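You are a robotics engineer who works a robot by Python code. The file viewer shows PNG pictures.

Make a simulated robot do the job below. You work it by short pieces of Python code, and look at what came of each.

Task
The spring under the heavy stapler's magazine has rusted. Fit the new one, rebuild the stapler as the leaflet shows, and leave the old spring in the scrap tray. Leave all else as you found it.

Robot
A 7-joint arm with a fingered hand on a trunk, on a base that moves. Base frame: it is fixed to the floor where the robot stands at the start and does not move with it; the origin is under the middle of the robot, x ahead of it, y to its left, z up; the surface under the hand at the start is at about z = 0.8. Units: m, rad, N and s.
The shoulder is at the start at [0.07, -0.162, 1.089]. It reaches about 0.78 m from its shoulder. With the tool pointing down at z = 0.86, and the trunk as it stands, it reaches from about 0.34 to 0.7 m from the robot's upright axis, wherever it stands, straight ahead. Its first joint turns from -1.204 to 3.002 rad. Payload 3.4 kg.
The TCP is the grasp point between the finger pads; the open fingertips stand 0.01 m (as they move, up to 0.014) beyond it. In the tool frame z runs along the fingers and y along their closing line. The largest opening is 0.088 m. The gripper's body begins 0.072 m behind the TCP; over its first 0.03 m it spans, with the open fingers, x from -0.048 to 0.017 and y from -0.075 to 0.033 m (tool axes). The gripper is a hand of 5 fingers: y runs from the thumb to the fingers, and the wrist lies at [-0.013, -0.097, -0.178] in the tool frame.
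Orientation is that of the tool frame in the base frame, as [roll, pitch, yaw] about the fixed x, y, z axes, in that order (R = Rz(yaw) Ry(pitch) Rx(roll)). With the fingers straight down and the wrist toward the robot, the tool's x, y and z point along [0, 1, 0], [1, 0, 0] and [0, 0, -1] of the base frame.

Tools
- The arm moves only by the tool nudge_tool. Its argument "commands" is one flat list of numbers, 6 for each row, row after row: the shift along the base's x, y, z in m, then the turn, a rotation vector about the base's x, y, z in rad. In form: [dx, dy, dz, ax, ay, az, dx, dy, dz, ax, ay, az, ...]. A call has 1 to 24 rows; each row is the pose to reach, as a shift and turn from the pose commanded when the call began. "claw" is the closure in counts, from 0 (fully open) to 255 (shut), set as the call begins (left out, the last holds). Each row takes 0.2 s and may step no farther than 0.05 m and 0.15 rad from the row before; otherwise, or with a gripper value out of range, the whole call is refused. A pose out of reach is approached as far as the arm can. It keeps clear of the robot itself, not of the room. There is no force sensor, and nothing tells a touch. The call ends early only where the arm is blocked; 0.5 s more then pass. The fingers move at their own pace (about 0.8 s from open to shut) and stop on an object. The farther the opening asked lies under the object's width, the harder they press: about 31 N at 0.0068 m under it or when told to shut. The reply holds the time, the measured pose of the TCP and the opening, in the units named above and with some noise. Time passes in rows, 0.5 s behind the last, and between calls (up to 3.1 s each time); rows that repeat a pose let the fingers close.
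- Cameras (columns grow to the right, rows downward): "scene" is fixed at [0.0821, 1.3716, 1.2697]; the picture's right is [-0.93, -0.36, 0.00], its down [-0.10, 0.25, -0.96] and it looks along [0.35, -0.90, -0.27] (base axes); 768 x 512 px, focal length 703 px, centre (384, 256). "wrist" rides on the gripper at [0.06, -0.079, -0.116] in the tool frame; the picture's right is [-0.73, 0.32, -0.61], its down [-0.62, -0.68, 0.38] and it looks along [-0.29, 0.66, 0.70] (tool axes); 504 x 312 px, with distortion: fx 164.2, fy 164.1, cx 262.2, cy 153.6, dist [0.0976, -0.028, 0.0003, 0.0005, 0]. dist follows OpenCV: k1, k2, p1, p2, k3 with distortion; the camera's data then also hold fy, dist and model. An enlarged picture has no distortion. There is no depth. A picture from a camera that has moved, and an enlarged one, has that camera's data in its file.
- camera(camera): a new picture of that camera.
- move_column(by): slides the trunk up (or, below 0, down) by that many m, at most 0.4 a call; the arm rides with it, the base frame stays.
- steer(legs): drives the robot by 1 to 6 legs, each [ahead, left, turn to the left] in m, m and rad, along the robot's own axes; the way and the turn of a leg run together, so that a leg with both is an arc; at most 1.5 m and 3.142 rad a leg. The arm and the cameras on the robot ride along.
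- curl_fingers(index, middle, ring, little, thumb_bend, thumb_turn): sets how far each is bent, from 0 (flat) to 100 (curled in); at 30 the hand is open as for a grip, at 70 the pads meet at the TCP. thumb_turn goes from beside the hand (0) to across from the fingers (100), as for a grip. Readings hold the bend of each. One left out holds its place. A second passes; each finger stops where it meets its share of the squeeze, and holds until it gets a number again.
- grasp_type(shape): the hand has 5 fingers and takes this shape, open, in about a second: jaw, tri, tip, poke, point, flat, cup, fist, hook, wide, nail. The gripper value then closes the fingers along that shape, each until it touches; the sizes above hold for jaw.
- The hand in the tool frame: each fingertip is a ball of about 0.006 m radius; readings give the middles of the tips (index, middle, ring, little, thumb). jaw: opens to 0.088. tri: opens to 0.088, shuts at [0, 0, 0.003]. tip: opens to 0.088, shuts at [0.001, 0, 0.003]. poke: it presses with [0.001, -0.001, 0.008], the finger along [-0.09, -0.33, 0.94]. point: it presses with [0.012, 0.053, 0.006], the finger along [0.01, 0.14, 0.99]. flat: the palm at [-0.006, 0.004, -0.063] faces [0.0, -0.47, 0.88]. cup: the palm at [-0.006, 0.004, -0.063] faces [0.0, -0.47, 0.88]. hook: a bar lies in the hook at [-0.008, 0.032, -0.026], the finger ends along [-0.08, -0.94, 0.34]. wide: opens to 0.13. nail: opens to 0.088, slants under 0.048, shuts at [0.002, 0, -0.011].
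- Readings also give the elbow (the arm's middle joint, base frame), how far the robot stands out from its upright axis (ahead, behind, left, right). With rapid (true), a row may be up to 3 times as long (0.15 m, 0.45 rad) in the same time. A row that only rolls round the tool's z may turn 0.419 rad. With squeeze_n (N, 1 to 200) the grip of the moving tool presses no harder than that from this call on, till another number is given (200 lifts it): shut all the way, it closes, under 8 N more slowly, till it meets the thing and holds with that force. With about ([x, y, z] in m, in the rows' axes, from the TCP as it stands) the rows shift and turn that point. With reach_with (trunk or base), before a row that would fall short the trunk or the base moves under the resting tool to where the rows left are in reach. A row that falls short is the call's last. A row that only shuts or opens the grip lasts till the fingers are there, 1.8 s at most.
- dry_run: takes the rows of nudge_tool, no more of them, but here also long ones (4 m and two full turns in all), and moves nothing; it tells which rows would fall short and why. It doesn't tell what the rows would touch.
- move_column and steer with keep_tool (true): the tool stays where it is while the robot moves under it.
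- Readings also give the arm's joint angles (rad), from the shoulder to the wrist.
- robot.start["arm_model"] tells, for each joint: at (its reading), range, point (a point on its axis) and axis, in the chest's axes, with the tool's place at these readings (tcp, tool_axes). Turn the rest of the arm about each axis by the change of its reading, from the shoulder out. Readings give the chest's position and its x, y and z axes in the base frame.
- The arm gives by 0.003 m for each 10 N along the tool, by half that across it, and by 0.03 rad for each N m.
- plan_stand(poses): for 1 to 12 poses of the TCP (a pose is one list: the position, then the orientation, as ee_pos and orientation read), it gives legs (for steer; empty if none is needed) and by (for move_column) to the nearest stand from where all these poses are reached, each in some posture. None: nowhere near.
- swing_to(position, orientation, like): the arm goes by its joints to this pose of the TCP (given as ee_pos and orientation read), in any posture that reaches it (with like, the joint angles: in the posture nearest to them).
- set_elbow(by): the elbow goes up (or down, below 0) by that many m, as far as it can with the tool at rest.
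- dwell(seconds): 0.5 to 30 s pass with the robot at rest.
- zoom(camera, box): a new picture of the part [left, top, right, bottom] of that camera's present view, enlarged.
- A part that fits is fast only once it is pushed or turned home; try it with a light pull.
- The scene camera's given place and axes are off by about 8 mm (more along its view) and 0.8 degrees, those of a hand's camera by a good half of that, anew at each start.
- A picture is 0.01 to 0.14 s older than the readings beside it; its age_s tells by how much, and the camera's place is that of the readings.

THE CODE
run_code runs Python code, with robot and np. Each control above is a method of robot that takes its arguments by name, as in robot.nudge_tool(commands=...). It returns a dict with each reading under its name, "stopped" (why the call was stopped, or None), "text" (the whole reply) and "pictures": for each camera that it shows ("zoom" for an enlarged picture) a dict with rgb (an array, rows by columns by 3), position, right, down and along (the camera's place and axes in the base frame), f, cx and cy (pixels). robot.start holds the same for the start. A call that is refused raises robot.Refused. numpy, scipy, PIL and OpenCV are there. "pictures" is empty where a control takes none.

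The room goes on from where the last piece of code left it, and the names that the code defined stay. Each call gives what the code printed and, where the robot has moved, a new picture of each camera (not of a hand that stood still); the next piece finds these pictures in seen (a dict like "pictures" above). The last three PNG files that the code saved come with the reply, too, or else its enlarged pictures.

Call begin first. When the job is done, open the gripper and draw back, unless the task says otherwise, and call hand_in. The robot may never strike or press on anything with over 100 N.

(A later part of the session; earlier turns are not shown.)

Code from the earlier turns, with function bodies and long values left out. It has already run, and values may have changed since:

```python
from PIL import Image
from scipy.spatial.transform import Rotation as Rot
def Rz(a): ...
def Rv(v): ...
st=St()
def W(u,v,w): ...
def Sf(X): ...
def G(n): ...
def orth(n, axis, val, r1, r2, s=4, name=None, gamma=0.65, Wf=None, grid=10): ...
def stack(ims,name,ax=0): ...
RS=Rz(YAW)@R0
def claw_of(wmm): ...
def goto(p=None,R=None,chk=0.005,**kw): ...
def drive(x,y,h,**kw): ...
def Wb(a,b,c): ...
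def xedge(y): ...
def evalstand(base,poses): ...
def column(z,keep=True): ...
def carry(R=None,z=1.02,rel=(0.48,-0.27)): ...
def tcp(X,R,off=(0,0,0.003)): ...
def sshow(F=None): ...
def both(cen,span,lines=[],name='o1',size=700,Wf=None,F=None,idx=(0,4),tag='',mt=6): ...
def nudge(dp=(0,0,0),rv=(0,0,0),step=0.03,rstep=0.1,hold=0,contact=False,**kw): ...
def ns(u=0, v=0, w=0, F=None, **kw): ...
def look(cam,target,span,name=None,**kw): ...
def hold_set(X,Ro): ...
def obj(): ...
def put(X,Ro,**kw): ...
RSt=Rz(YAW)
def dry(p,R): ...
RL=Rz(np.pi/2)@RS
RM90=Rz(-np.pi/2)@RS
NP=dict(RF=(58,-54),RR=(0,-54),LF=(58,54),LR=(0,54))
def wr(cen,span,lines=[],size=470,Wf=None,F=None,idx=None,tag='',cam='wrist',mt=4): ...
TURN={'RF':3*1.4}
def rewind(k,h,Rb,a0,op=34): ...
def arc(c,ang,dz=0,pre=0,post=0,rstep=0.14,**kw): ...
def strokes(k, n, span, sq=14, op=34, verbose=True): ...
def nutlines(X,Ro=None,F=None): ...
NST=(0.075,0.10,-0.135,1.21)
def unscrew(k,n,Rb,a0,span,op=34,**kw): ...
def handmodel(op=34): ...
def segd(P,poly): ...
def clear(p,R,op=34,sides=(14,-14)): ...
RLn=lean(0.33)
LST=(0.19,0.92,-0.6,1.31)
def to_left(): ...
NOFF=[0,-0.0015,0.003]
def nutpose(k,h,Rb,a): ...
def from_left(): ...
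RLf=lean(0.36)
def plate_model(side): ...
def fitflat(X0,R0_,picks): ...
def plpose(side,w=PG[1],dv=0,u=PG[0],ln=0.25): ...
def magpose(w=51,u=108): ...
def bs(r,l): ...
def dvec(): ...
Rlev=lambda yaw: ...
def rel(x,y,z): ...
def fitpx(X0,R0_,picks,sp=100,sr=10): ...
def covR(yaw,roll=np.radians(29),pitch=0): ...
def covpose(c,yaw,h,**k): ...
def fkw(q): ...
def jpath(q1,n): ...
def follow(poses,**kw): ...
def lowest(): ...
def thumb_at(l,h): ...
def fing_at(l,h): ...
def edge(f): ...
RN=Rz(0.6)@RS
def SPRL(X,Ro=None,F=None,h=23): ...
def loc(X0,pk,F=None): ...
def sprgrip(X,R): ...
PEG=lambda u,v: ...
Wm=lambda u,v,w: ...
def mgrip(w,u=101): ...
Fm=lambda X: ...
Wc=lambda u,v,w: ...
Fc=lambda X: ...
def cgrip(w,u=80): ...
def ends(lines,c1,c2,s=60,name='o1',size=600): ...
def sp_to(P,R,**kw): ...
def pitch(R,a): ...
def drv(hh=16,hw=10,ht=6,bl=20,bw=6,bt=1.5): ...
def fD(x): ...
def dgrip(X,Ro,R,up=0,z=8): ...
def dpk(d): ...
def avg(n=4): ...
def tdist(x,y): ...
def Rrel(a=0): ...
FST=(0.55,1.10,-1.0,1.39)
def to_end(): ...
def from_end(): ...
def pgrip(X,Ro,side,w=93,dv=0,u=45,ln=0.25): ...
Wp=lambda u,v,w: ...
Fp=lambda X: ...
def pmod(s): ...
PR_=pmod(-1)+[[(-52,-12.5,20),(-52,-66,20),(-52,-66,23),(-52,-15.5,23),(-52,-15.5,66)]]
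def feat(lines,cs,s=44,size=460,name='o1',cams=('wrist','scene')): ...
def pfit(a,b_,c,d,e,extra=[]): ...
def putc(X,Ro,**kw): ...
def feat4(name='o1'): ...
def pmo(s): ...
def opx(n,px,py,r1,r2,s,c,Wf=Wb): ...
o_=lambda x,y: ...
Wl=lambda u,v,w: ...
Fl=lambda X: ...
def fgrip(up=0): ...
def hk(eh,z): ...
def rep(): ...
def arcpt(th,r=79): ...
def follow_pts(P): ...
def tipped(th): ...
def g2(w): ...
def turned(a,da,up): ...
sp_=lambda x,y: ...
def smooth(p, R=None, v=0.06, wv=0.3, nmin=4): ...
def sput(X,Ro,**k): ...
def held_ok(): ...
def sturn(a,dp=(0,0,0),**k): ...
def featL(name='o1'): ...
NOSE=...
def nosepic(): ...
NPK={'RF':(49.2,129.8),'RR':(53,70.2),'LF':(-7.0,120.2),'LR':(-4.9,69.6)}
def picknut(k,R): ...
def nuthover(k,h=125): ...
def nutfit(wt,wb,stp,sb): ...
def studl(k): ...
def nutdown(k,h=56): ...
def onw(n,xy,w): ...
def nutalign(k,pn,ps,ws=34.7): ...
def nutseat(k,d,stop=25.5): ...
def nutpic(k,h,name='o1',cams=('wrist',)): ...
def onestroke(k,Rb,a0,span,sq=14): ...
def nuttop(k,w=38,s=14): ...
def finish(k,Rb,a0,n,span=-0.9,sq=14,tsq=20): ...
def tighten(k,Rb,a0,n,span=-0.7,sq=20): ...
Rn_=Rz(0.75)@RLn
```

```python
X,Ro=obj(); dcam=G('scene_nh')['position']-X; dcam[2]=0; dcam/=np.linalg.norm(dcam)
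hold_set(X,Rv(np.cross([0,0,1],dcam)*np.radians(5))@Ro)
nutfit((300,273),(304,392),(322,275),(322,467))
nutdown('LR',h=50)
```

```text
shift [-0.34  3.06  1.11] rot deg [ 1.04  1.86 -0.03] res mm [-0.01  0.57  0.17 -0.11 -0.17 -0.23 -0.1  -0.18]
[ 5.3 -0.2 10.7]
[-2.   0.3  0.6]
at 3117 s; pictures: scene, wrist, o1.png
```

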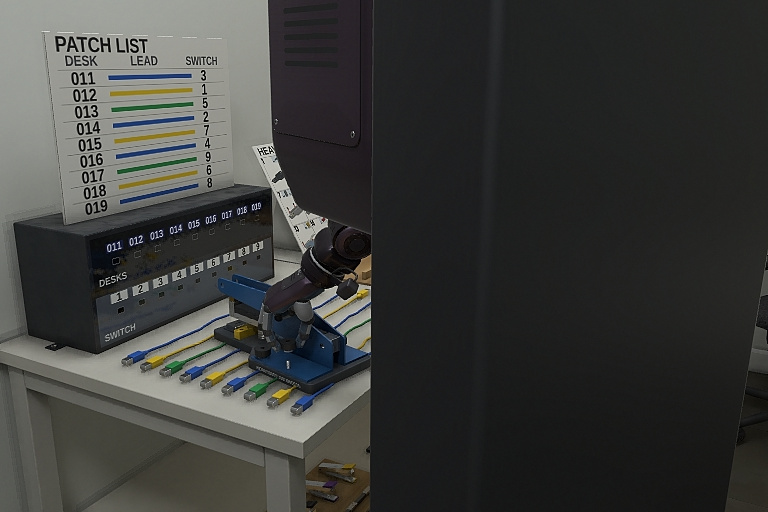

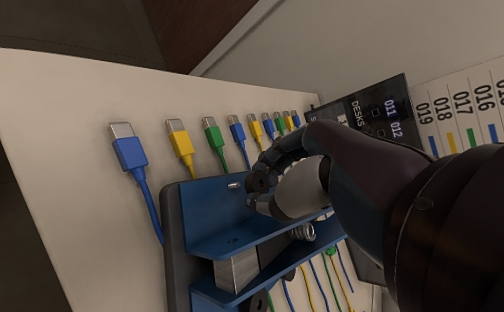

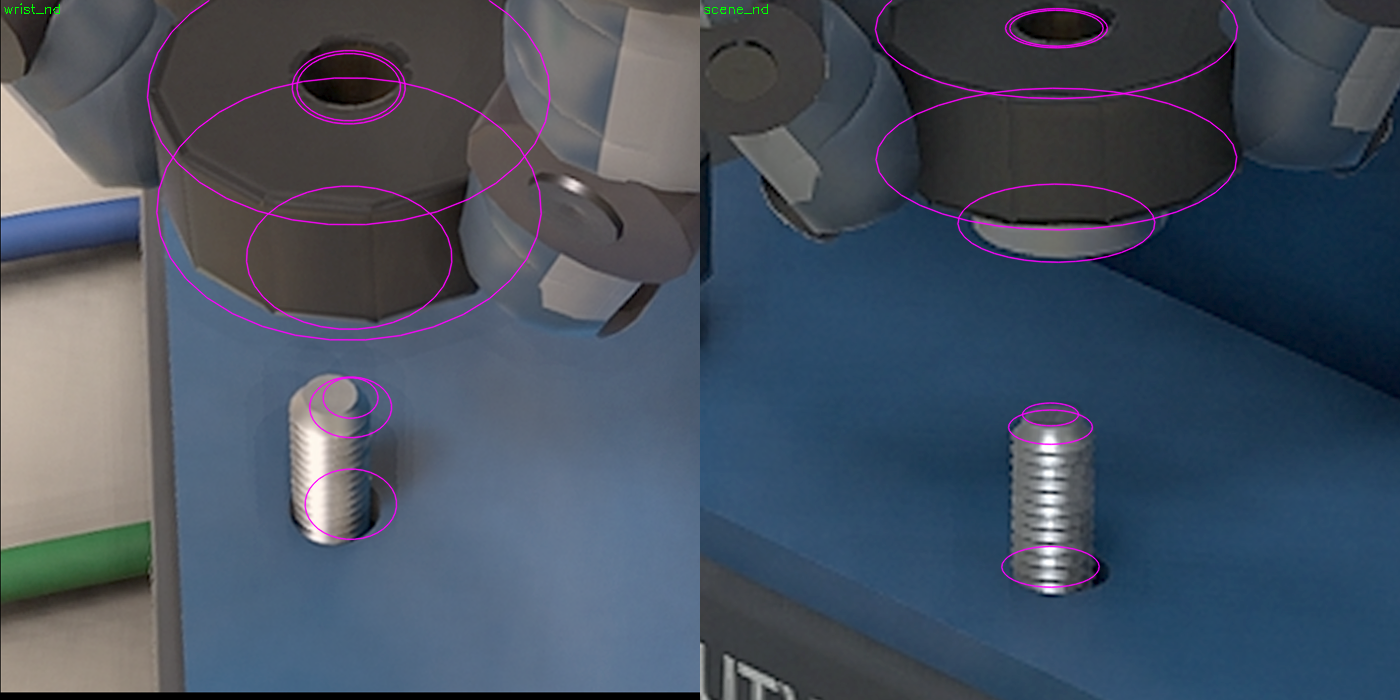

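```python
X,Ro=obj(); hold_set(X+[0,0,0.0004],Ro)
d=nutalign('LR',(350,74),(330,396)); print(d)
nutseat('LR',d)
both((*NP['LR'],33),50,nutlines(*obj())+studl('LR'),idx=())
```

```text
nut [-0.09 53.97] stud [ 0.52 55.43]
[0.611  1.4656]
[(34, [0.0, -0.2, 2.2])]
at 3119 s; pictures: scene, wrist, o1.png
```

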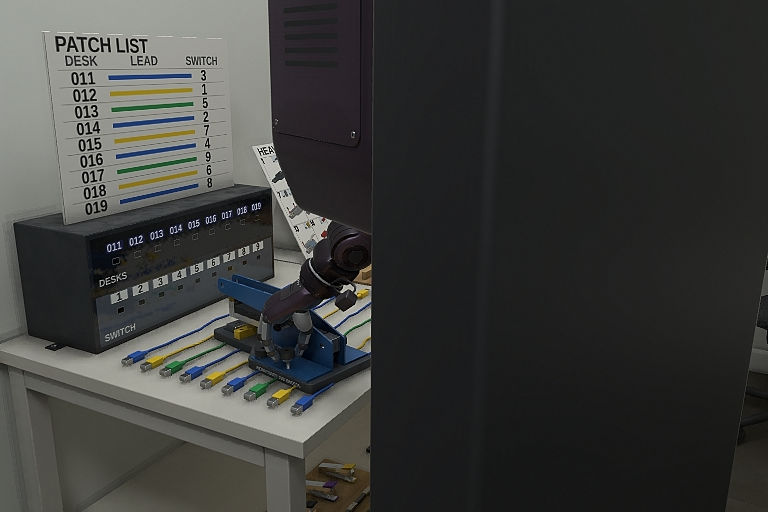

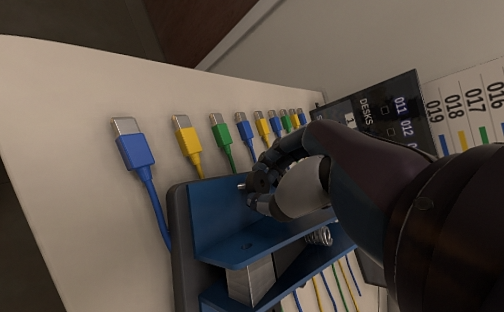

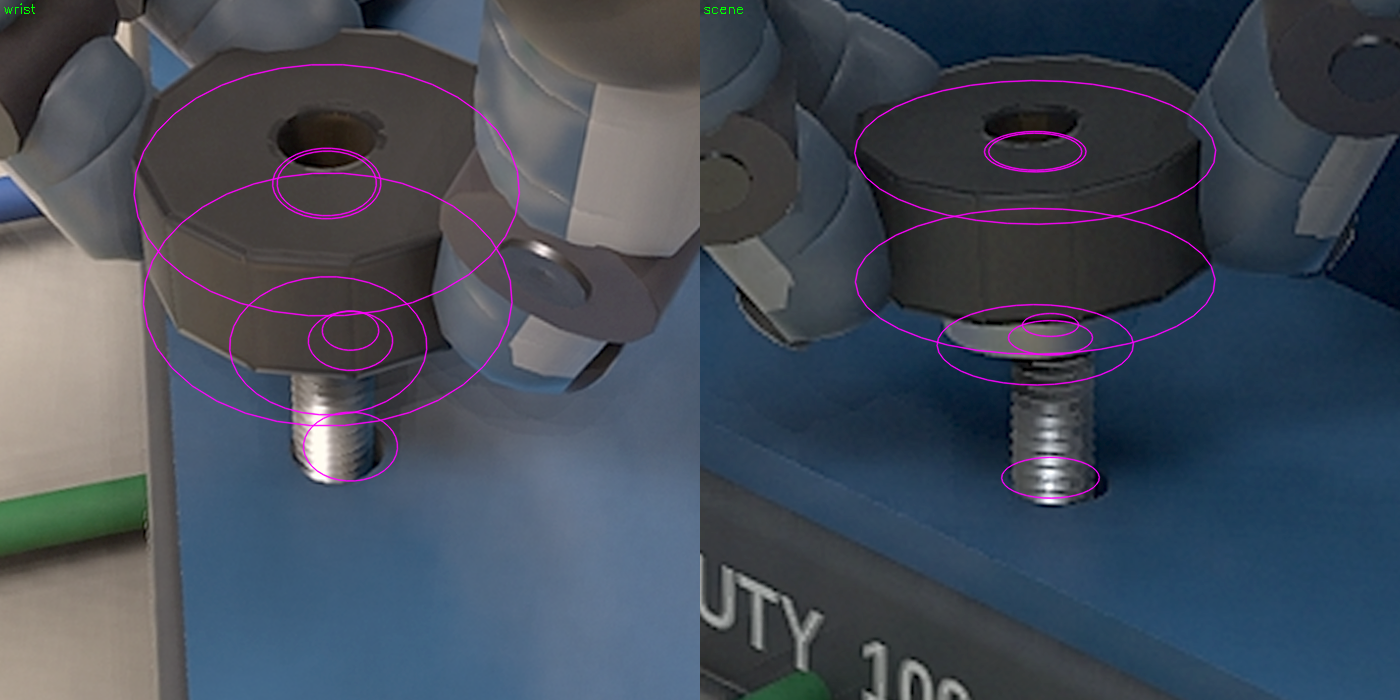

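```python
def hright(n,X):
    d=X-G(n)['position']; r=np.cross(d,[0,0,1]); return (r/np.linalg.norm(r))@RSt
X=W(*NP['LR'],35); A=np.array([hright('wrist',X)[:2],hright('scene',X)[:2]]); d=np.linalg.solve(A,[0.33,1.0]); print(A,d)
ns(w=1.5,contact=True); ns(d[0],d[1],0,hold=2,contact=True)
X,Ro=obj(); hold_set(X+[0,0,0.0012],Ro)
both((*NP['LR'],33),50,nutlines(*obj())+studl('LR'),idx=()); print(st.dev@RSt*1000)
```

```text
[[-0.0937 -0.9956]
 [-0.6596 -0.7516]] [-1.2751 -0.2115]
[ 0.3705 -0.7601 -1.0458]
at 3121 s; pictures: scene, wrist, o1.png
```

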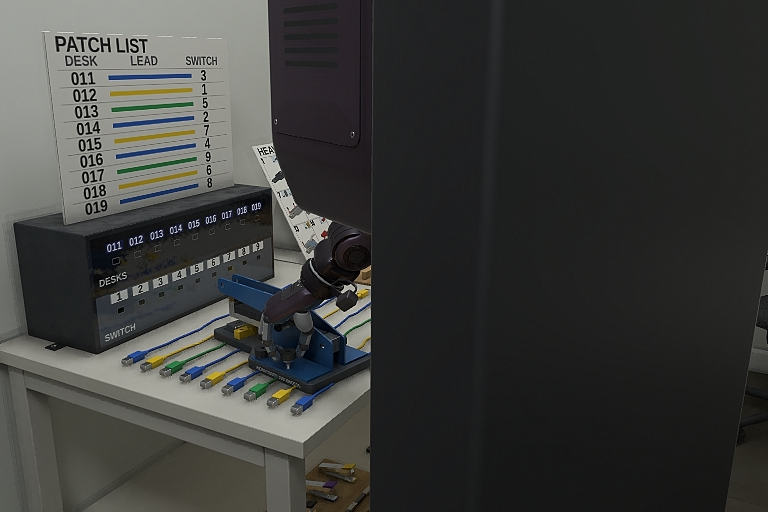

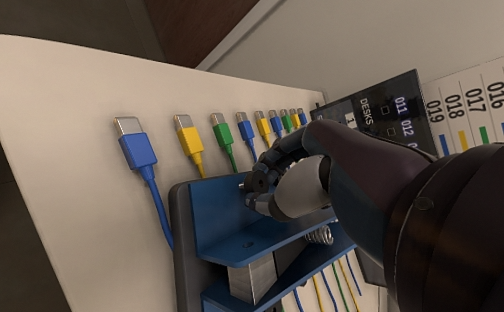

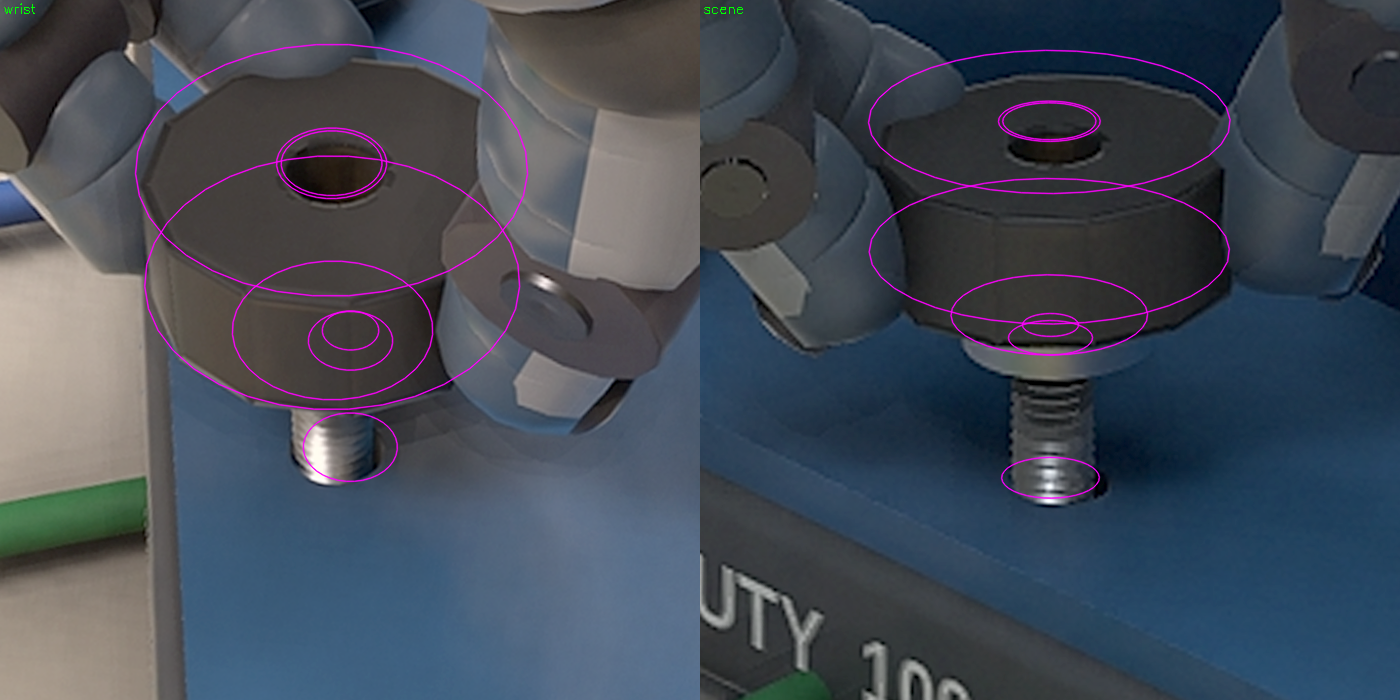

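```python
X,Ro=obj(); hold_set(X-[0,0,0.0012],Ro); out=[]
for w in (32,29,27,25.5,24.7):
    ns(w=w-Sf(obj()[0])[2],step=0.001,hold=2,contact=True); out.append((w,(st.dev@RSt*1000).round(1).tolist()))
    if st.dev[2]>0.002: break
print(out)
both((*NP['LR'],33),50,nutlines(*obj())+studl('LR'),idx=())
```

```text
[(32, [0.5, -1.2, -0.7]), (29, [0.4, -1.2, -0.0]), (27, [0.3, -0.4, 0.4]), (25.5, [0.3, -0.4, 1.6]), (24.7, [0.2, -0.7, 1.8])]
at 3126 s; pictures: scene, wrist, o1.png
```

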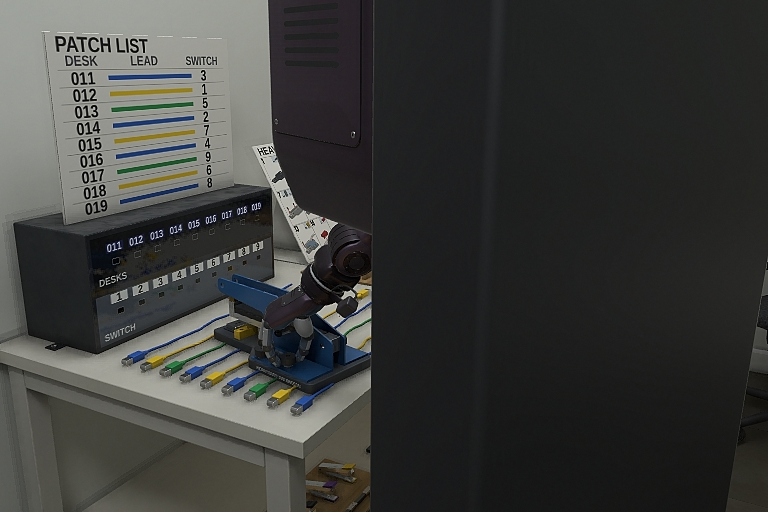

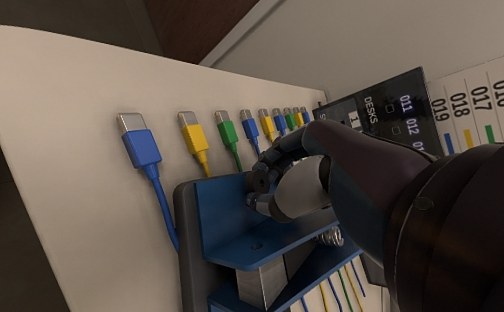

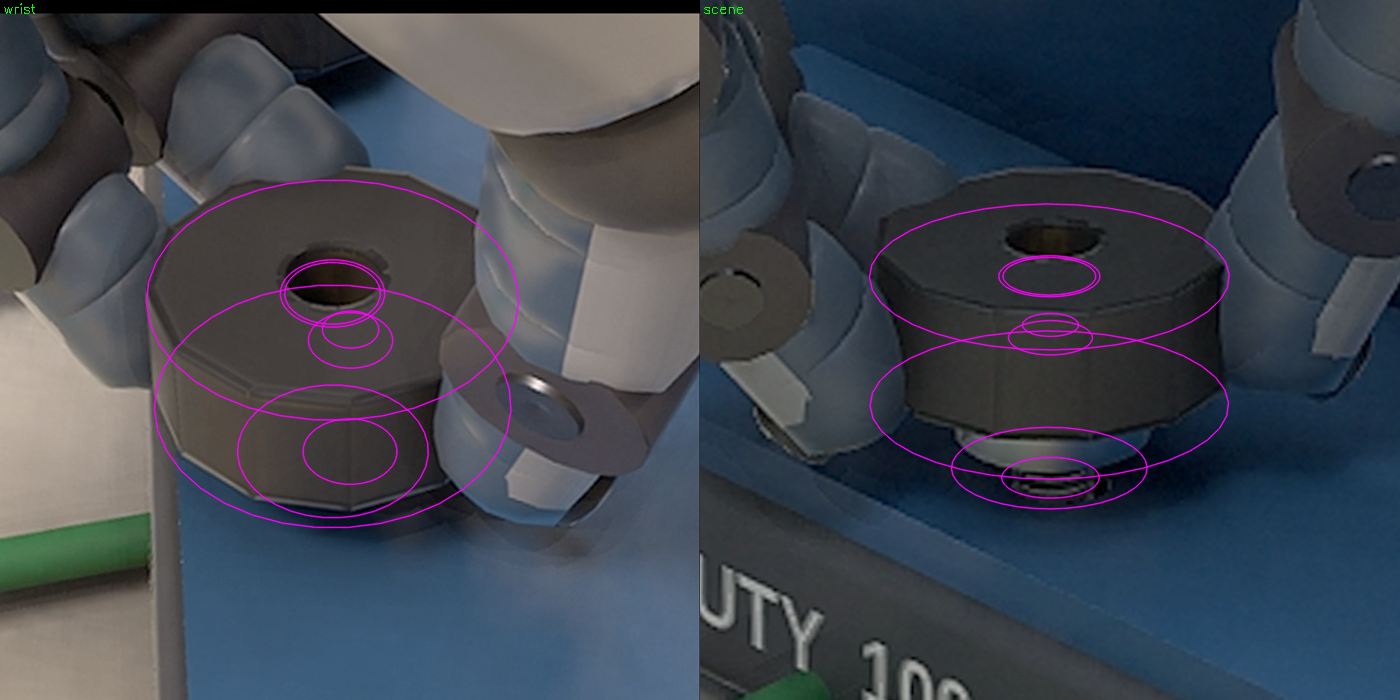

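```python
c=W(*NP['LR'],33); arc(c,-1.45,dz=-0.0002); print((st.dev@RSt*1000).round(1),st.devr,st.w)
TURN['LR']=23.5
print(unscrew('LR',3,RLn,0.86,-1.64))
rewind('LR',33+TURN['LR']/2/np.pi,RLn,0.86)
nutpic('LR',23+TURN['LR']/2/np.pi,cams=('wrist','scene'))
```

```text
[-1.3 -1.1  0.6] [-0.001   0.0005  0.005 ] 0.017
LR turns 2.96 [[-1.0, 0.2, 0.6, -0.4, 17.1], [-1.2, -0.9, -0.0, 5.1, 16.7], [-1.6, -0.4, -0.3, 2.2, 16.6]]
True
at 3162 s; pictures: scene, wrist, o1.png
```

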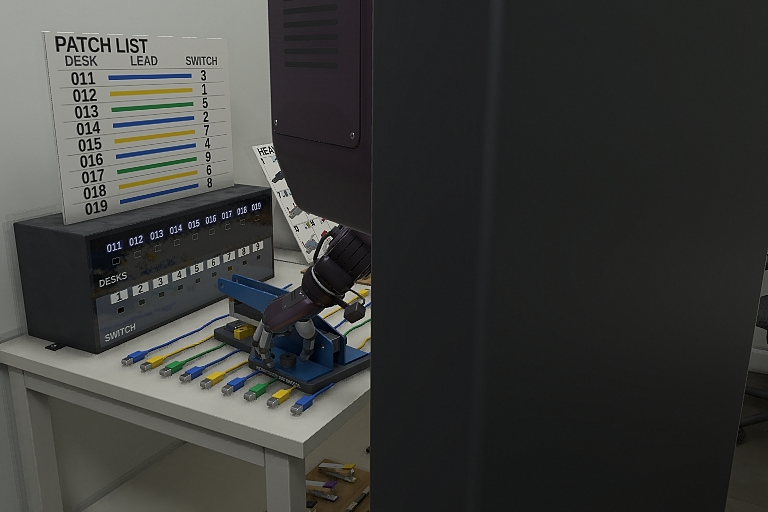

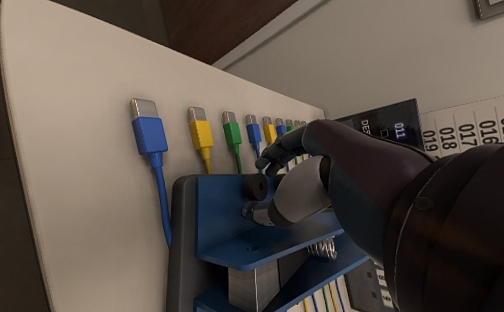

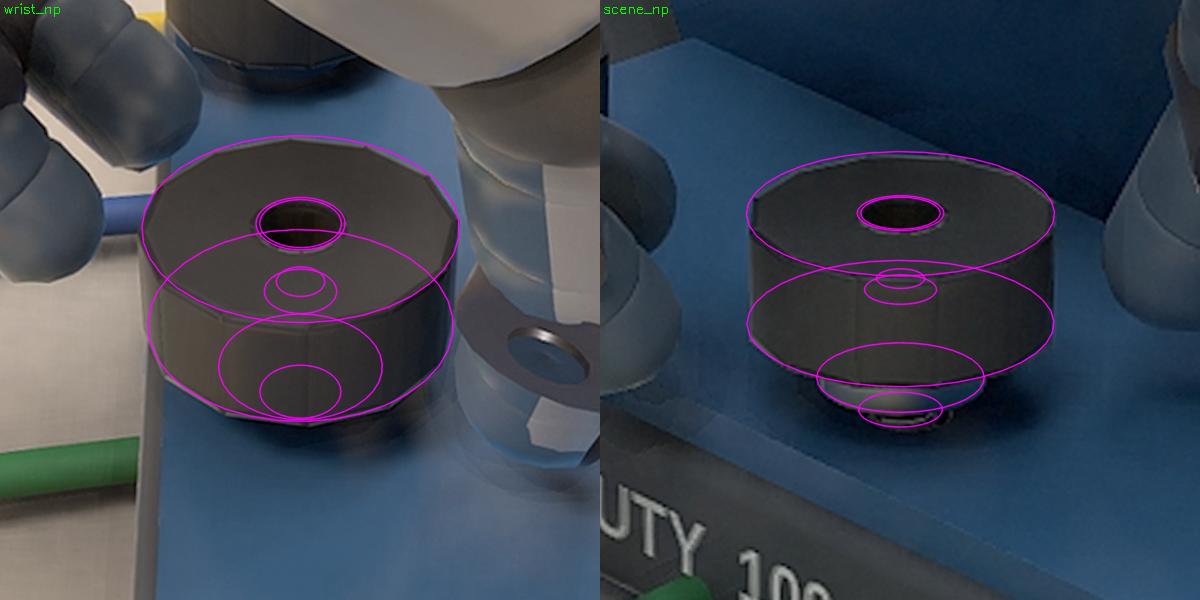

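```python
ok=strokes('LR',11,-1.64); print(ok)
rewind('LR',33,RLn,0.86)
nutpic('LR',23,name='o2',cams=('wrist','scene'))
if ok: tighten('LR',RLn,0.86,3)
```

```text
LR turns 0.09 [[-1.2, 0.1, 0.0, -1.4, 16.3], [-0.1, -0.2, 0.5, -6.3, 16.5], [-0.6, -0.5, -0.3, -5.7, 15.6], [-0.5, -0.3, 1.5, 0.3, 14.5], [-0.8, -1.3, 0.3, -3.1, 13.8], [-1.0, -0.4, 0.4, -4.3, 16.7], [0.1, -0.3, -0.3, -2.1, 16.2], [0.1, -0.3, 0.0, 0.7, 16.3], [-0.1, 0.1, -0.5, -0.3, 15.8], [-1.0, 0.2, 0.6, -2.5, 16.9], [-0.4, 0.0, -1.2, -2.2, 15.1]]
True
LR turns -0.03 [[-0.3, 0.1, -0.1, 3.9, 17.6]]
LR turns -0.14 [[-0.7, -0.6, -1.2, -0.3, 15.7]]
LR turns -0.25 [[0.1, 1.0, 0.0, -3.1, 15.6]]
at 3278 s; pictures: scene, wrist, o2.png, o1.png
```

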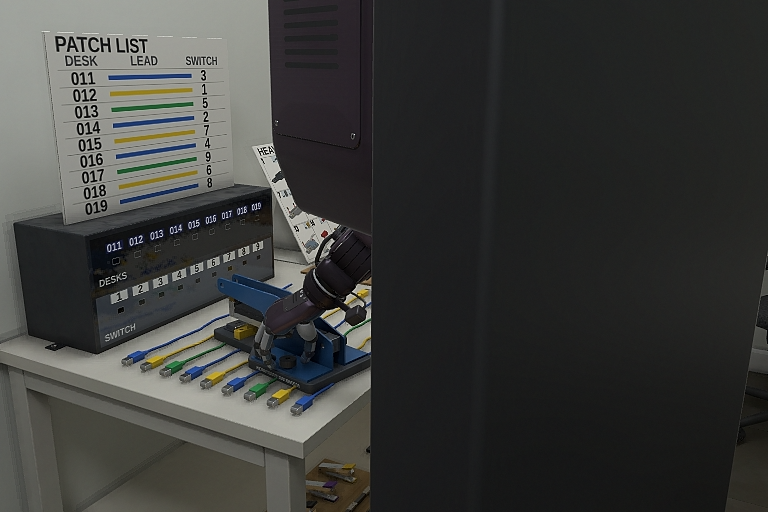

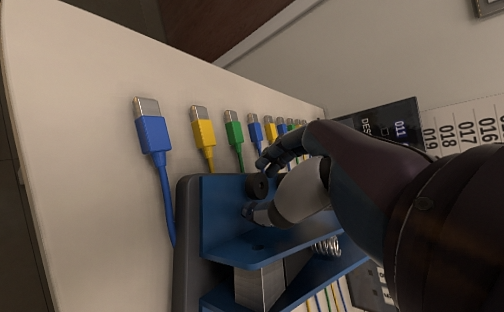

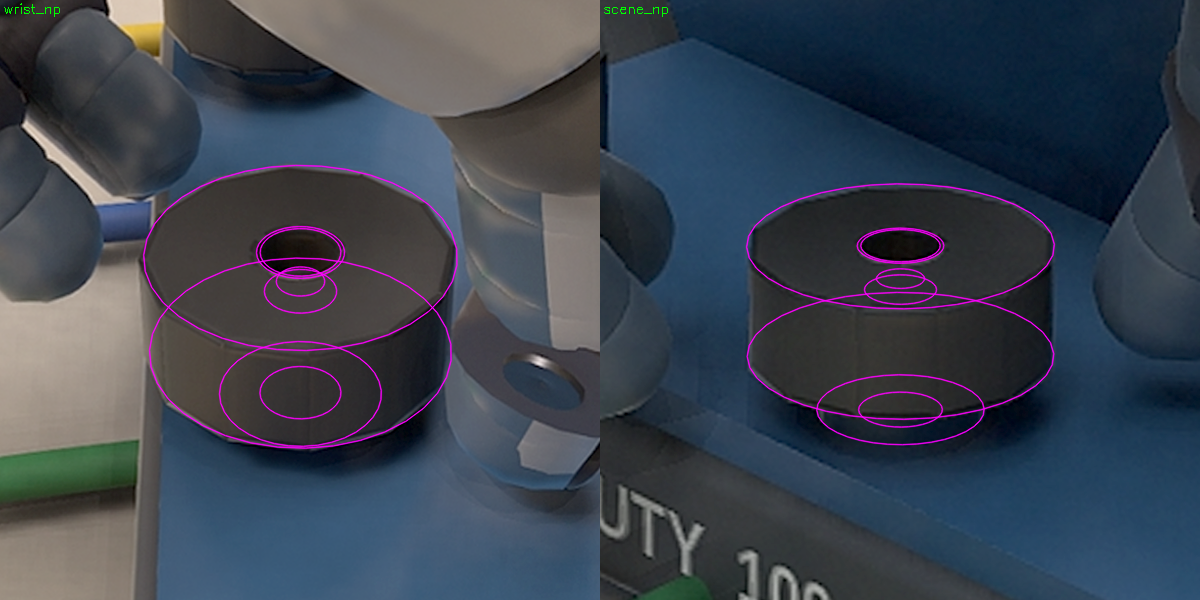

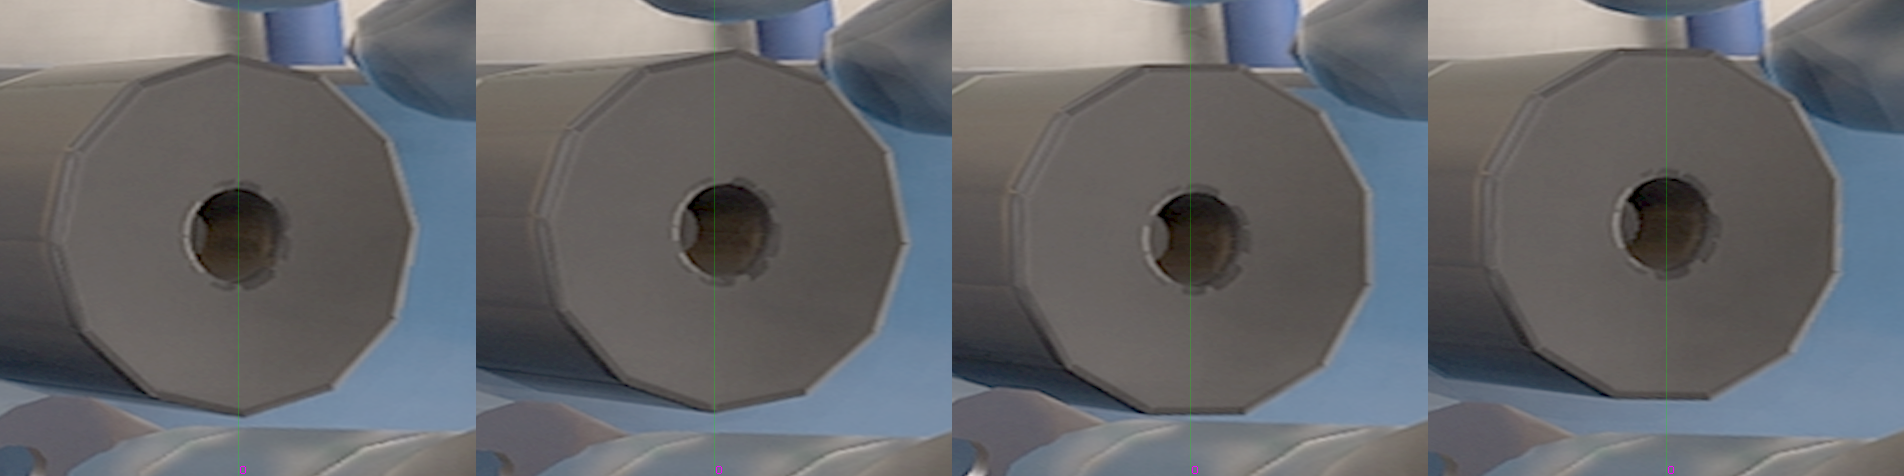

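```python
tighten('LR',RLn,0.86,3)
Image.fromarray(nosepic()).save('o2.png')
```

```text
LR turns -0.36 [[-0.9, 0.9, 0.8, 2.4, 14.7]]
LR turns -0.47 [[-0.6, 1.0, -0.2, 3.0, 14.6]]
LR turns -0.58 [[0.6, 0.6, -0.5, 7.3, 15.4]]
at 3301 s; pictures: scene, wrist, o1.png, o2.png
```

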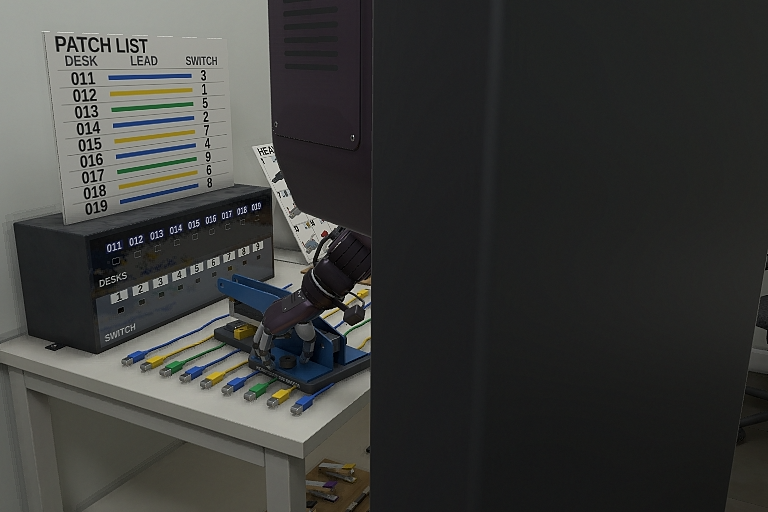

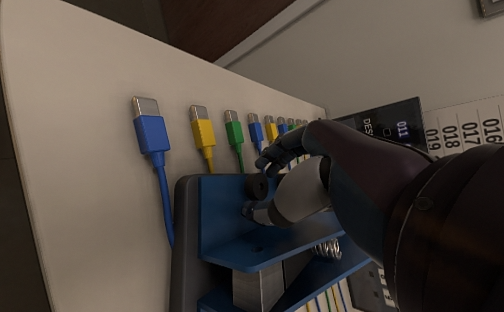

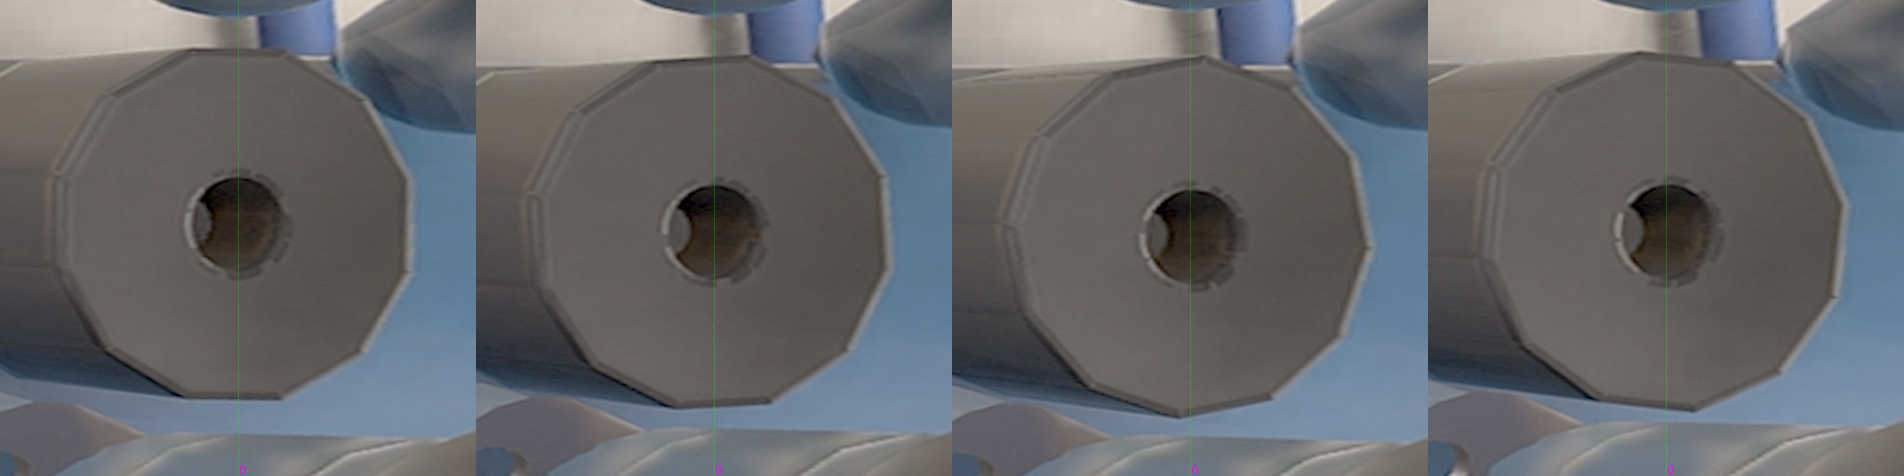

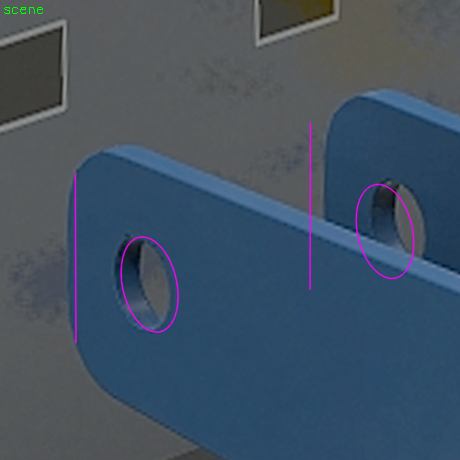

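```python
ns(0,0,120,step=0.015); print(st.q.round(2))
print(np.round(Rot.from_matrix(RN@RS.T).as_rotvec()@RSt,2))
print(dry(W(200,-5,190),RN)); print(dry(W(120,0,190),RS))
print([np.round(l,1).tolist() for l in NOSE if len(l)<4], [np.round(l,1).tolist() for l in PR_][:3])
```

```text
[ 1.72  0.65 -2.51  1.75  0.13 -0.23  1.17]
[0.  0.  0.6]
would fall short: row 1 (row 1: the arm is stretched; short by 0.049 m and 0.105 rad; no clear posture reaches the last pose from here; it does with the base 0.1 m ahead and 0.0 to the left; with reach_with the robot looks for a place from which the rows are in reach)
fingertips at the last pose, as now bent (base frame): [[0.73, 0.398, 0.985], [0.734, 0.384, 0.986], [0.709, 0.364, 1.035], [0.711, 0.354, 1.041], [0.686, 0.38, 0.986]]
every row is in reach
fingertips at the last pose, as now bent (base frame): [[0.66, 0.417, 0.985], [0.655, 0.403, 0.986], [0.623, 0.4, 1.035], [0.619, 0.391, 1.041], [0.614, 0.426, 0.986]]
[[[216.0, 15.5, 105.0], [216.0, 15.5, 88.0]], [[216.0, -12.5, 105.0], [216.0, -12.5, 88.0]]] [[[-52.0, -12.5, 23.0], [-52.0, -12.5, 66.0], [65.0, -12.5, 110.0], [212.0, -12.5, 110.0], [216.0, -12.5, 105.0], [216.0, -12.5, 88.0], [210.0, -12.5, 85.0], [104.0, -12.5, 75.0], [73.0, -12.5, 20.0], [-52.0, -12.5, 20.0], [-52.0, -12.5, 23.0]], [[208.6, -12.5, 97.0], [208.5, -12.5, 97.8], [208.3, -12.5, 98.6], [208.0, -12.5, 99.3], [207.5, -12.5, 100.0], [207.0, -12.5, 100.5], [206.3, -12.5, 101.0], [205.6, -12.5, 101.3], [204.8, -12.5, 101.5], [204.0, -12.5, 101.6], [203.2, -12.5, 101.5], [202.4, -12.5, 101.3], [201.7, -12.5, 101.0], [201.0, -12.5, 100.5], [200.5, -12.5, 100.0], [200.0, -12.5, 99.3], [199.7, -12.5, 98.6], [199.5, -12.5, 97.8], [199.4, -12.5, 97.0], [199.5, -12.5, 96.2], [199.7, -12.5, 95.4], [200.0, -12.5,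 94.7], [200.5, -12.5, 94.0], [201.0, -12.5, 93.5], [201.7, -12.5, 93.0], [202.4, -12.5, 92.7], [203.2, -12.5, 92.5], [204.0, -12.5, 92.4], [204.8, -12.5, 92.5], [205.6, -12.5, 92.7], [206.3, -12.5, 93.0], [207.0, -12.5, 93.5], [207.5, -12.5, 94.0], [208.0, -12.5, 94.7], [208.3, -12.5, 95.4], [208.5, -12.5, 96.2], [208.6, -12.5, 97.0]], [[-28.4, -12.5, 53.8], [-28.5, -12.5, 54.6], [-28.7, -12.5, 55.4], [-29.0, -12.5, 56.1], [-29.5, -12.5, 56.8], [-30.0, -12.5, 57.3], [-30.7, -12.5, 57.8], [-31.4, -12.5, 58.1], [-32.2, -12.5, 58.3], [-33.0, -12.5, 58.4], [-33.8, -12.5, 58.3], [-34.6, -12.5, 58.1], [-35.3, -12.5, 57.8], [-36.0, -12.5, 57.3], [-36.5, -12.5, 56.8], [-37.0, -12.5, 56.1], [-37.3, -12.5, 55.4], [-37.5, -12.5, 54.6], [-37.6, -12.5, 53.8], [-37.5, -12.5, 53.0], [-37.3, -12.5, 52.2], [-37.0, -12.5, 51.5], [-36.5, -12.5, 50.8], [-36.0, -12.5, 50.3], [-35.3, -12.5, 49.8], [-34.6, -12.5, 49.5], [-33.8, -12.5, 49.3], [-33.0, -12.5, 49.2], [-32.2, -12.5, 49.3], [-31.4, -12.5, 49.5], [-30.7, -12.5, 49.8], [-30.0, -12.5, 50.3], [-29.5, -12.5, 50.8], [-29.0, -12.5, 51.5], [-28.7, -12.5, 52.2], [-28.5, -12.5, 53.0], [-28.4, -12.5, 53.8]]]
at 3303 s; pictures: scene, wrist
```

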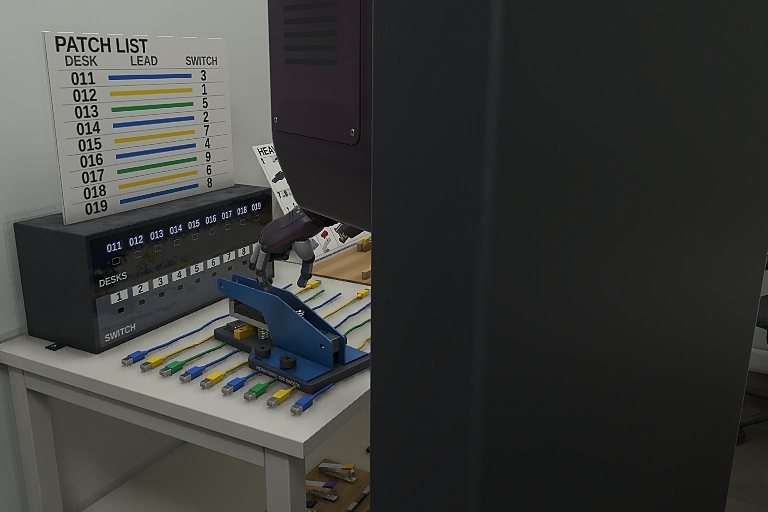

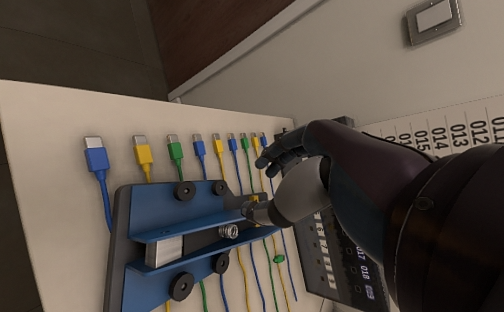

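```python
goto(W(0,20,215),RN); print(st.q.round(2))
drive(0.17,0.80,-0.30); print(Sf(st.p).round(0)); column(1.30)
goto(W(200,-5,170),RN,hold=2); print(st.q.round(2))
def topview(name='o1'):
    V=look('wrist',W(145,0,109),0.17,'wrist_tv',w=1500,h=1500,maxt=10,savef=False); print('cam',Sf(V['position']).round(1))
    return orth('wrist_tv','w',109.3,(60,225),(-25,25),s=10,name=name,grid=10)
_=topview()
```

```text
[ 1.76  0.84 -2.29  1.65  1.88 -0.35 -0.28]
[ 89.  57. 215.]
[ 1.43  0.67 -1.95  0.96  2.09 -0.53 -0.52]
cam [ 97.6   0.2 290.7]
at 3309 s; pictures: scene, wrist, o1.png
```

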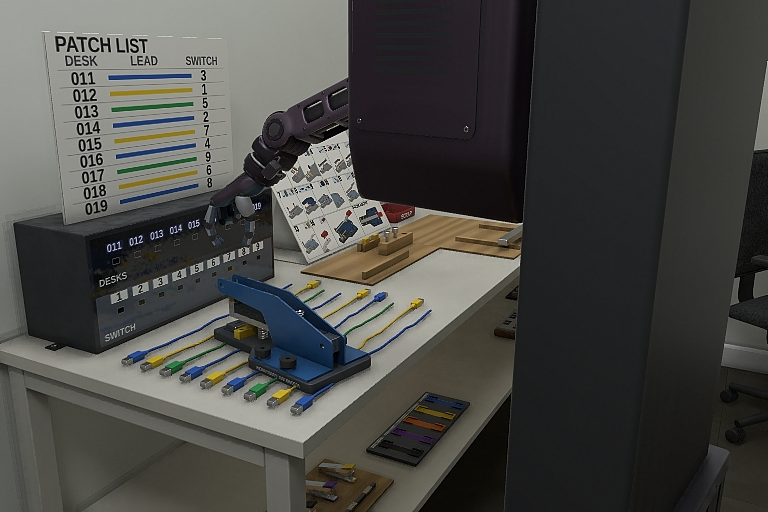

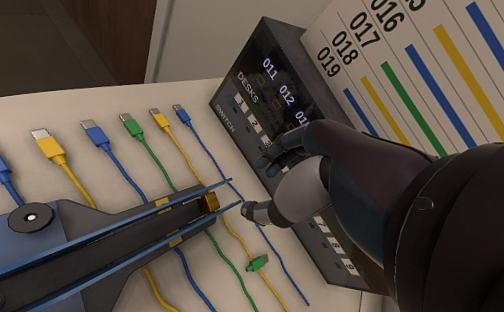

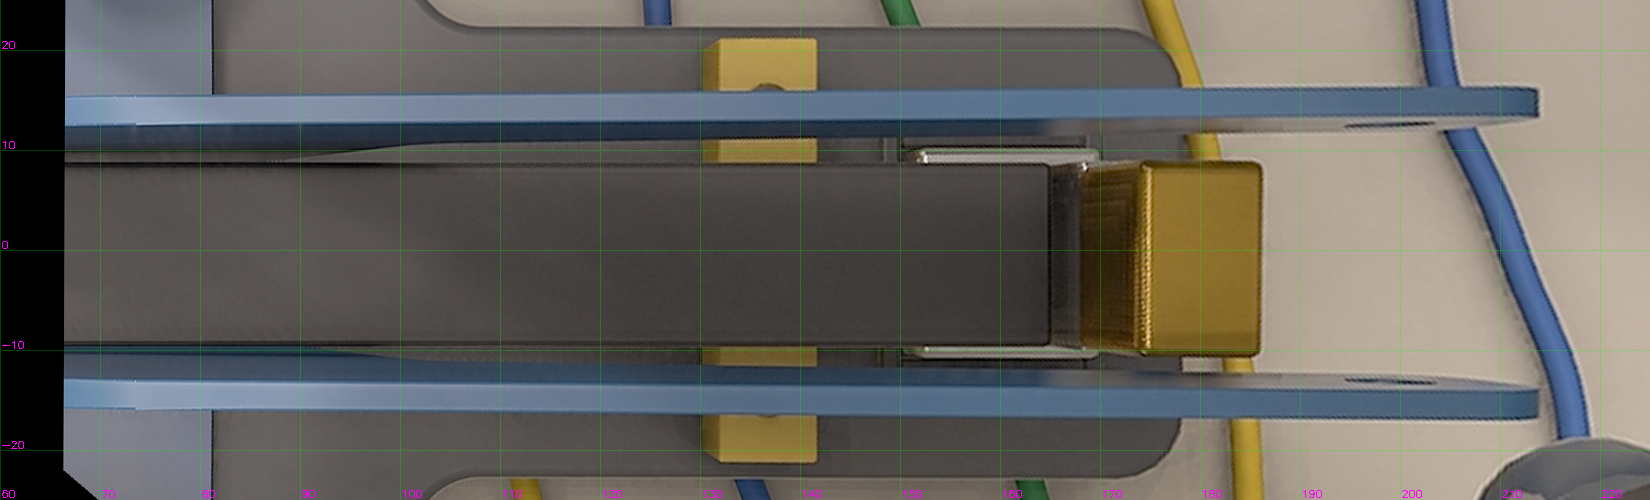

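```python
print(np.round(Rot.from_matrix(RM90@RS.T).as_rotvec()@RSt,2),np.round(Rot.from_matrix(RL@RS.T).as_rotvec()@RSt,2))
for a in (1.57,1.35,-1.57):
    print(a,dry(W(190,0,103),Rz(a)@RS).split('\n')[0])
```

```text
[ 0.    0.   -1.57] [0.   0.   1.57]
1.57 would fall short: row 1 (row 1: the arm is stretched; short by 0.037 m and 0.541 rad; no clear posture reaches the last pose from here; it does with the base 0.1 m ahead and 0.0 to the left and the trunk moved by -0.15; with reach_with the robot looks for a place from which the rows are in reach)
1.35 would fall short: row 1 (row 1: the arm is stretched; short by 0.03 m and 0.332 rad; the last pose is in reach with the trunk moved by -0.15 m; with reach_with the robot looks for a place from which the rows are in reach)
-1.57 would fall short: row 1 (row 1: the arm is stretched; short by 0.006 m and 0.175 rad; the last pose is in reach with the trunk moved by -0.1 m; with reach_with the robot looks for a place from which the rows are in reach)
at 3309 s; pictures: scene, wrist
```

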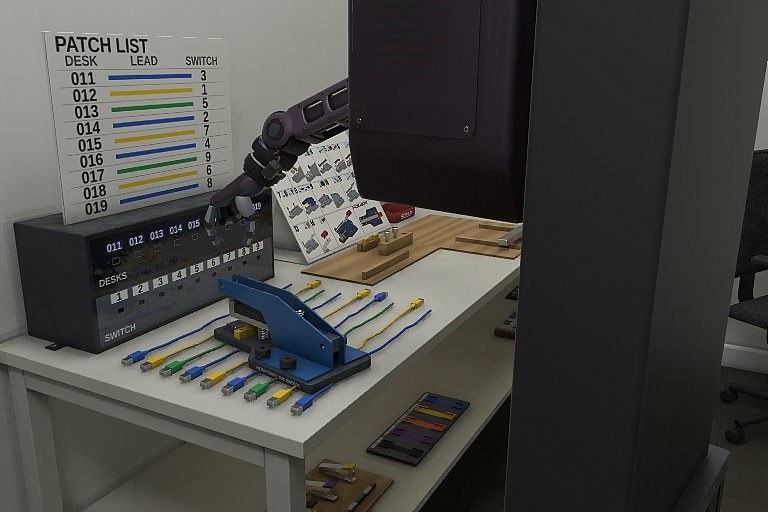

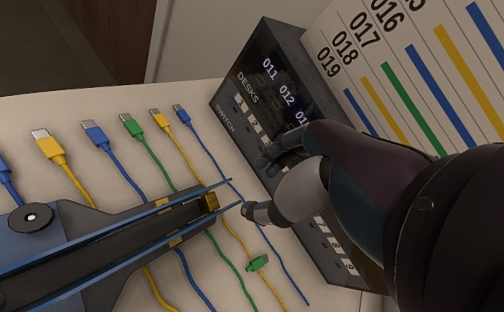

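```python
ps=[(W(190,0,103),RM90),(W(190,0,170),RM90),(W(150,0,103),RM90)]
for b in [(0.17,0.80,-0.30,1.2),(0.19,0.92,-0.6,1.3),(0.19,0.92,-0.6,1.22),(0.26,1.01,-0.6,1.25),FST,(0.55,1.10,-1.0,1.3),(0.20,0.80,-0.5,1.25)]:
    print(b,evalstand(b,ps),round(xedge(b[1])-b[0],3))
```

```text
(0.17, 0.8, -0.3, 1.2) [0.01, -0.1, 0.06] 0.289
(0.19, 0.92, -0.6, 1.3) [-7.16, -5.44, -3.95] 0.284
(0.19, 0.92, -0.6, 1.22) [-5.18, -4.18, -1.9] 0.284
(0.26, 1.01, -0.6, 1.25) [-4.62, -3.31, -1.45] 0.225
(0.55, 1.1, -1.0, 1.39) [-4.29, -1.45, -1.94] -0.053
(0.55, 1.1, -1.0, 1.3) [-0.63, 0.31, 0.38] -0.053
(0.2, 0.8, -0.5, 1.25) [-0.34, 0.0, 0.07] 0.259
at 3309 s; pictures: none, as the robot has not moved
```

```python
for a in (0.25,0.4):
  for y in (-1.57,-1.4):
    R=pitch(Rz(y)@RS,a); ps=[(W(185,0,103),R),(W(185,0,160),R)]
    print(a,y,[evalstand((0.17,0.80,-0.30,z),ps) for z in (1.22,1.26,1.3)],dry(*ps[0]).split('\n')[0][:90])
print(st.r['robot x, y, heading'],st.r['chest position'])
```

```text
0.25 -1.57 [[0.12, 0.1], [0.14, 0.11], [0.16, 0.13]] every row is in reach
0.25 -1.4 [[0.15, 0.14], [0.17, 0.15], [0.2, 0.16]] every row is in reach
0.4 -1.57 [[0.11, 0.11], [0.13, 0.11], [0.14, 0.12]] every row is in reach
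0.4 -1.4 [[0.14, 0.13], [0.15, 0.14], [0.17, 0.14]] every row is in reach
[0.171, 0.7995, -0.299] [0.1713, 0.7981, 1.303]
at 3309 s; pictures: scene, wrist
```

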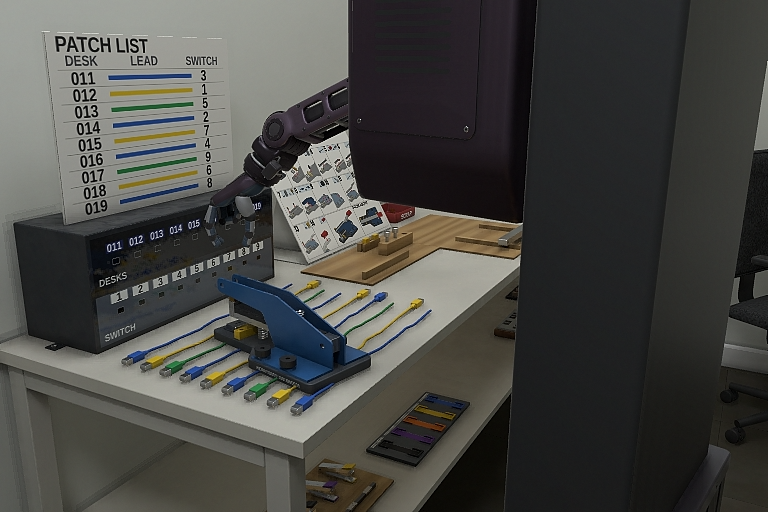

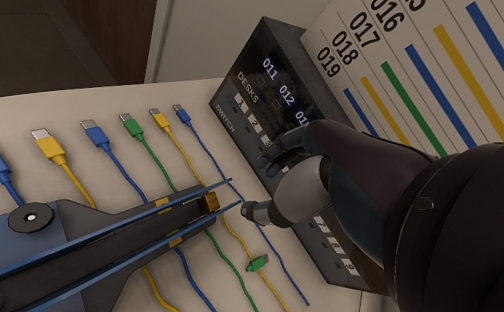

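```python
RPN=pitch(RM90,0.25)
goto(W(150,0,195),RN); goto(W(150,0,195),RPN); print(st.q.round(2))
nudge(claw=claw_of(46),hold=1)
goto(tcp(W(183,-0.3,140),RPN,NOFF),RPN); goto(tcp(W(183,-0.3,101),RPN,NOFF),RPN,step=0.008,hold=2); sshow()
a=nosepic(); b=wr((190,0,101),80,[],size=460,idx=(0,1,4)); c=wr((190,0,101),80,[],size=460,idx=(0,1,4),cam='scene'); stack([a,b,c],'o1',1)
```

```text
[ 1.61  0.42 -2.22  1.3   1.21 -1.4   2.74]
tcp [181.7  -1.4 103.8] idx [191.  -30.8 101.7] mid [175.3 -30.6  99.6] th [182.8  27.5 101.8] w 44.2 q [ 1.31  0.23 -2.17  0.74  1.19 -1.22  2.54]
at 3318 s; pictures: scene, wrist, o1.png
```

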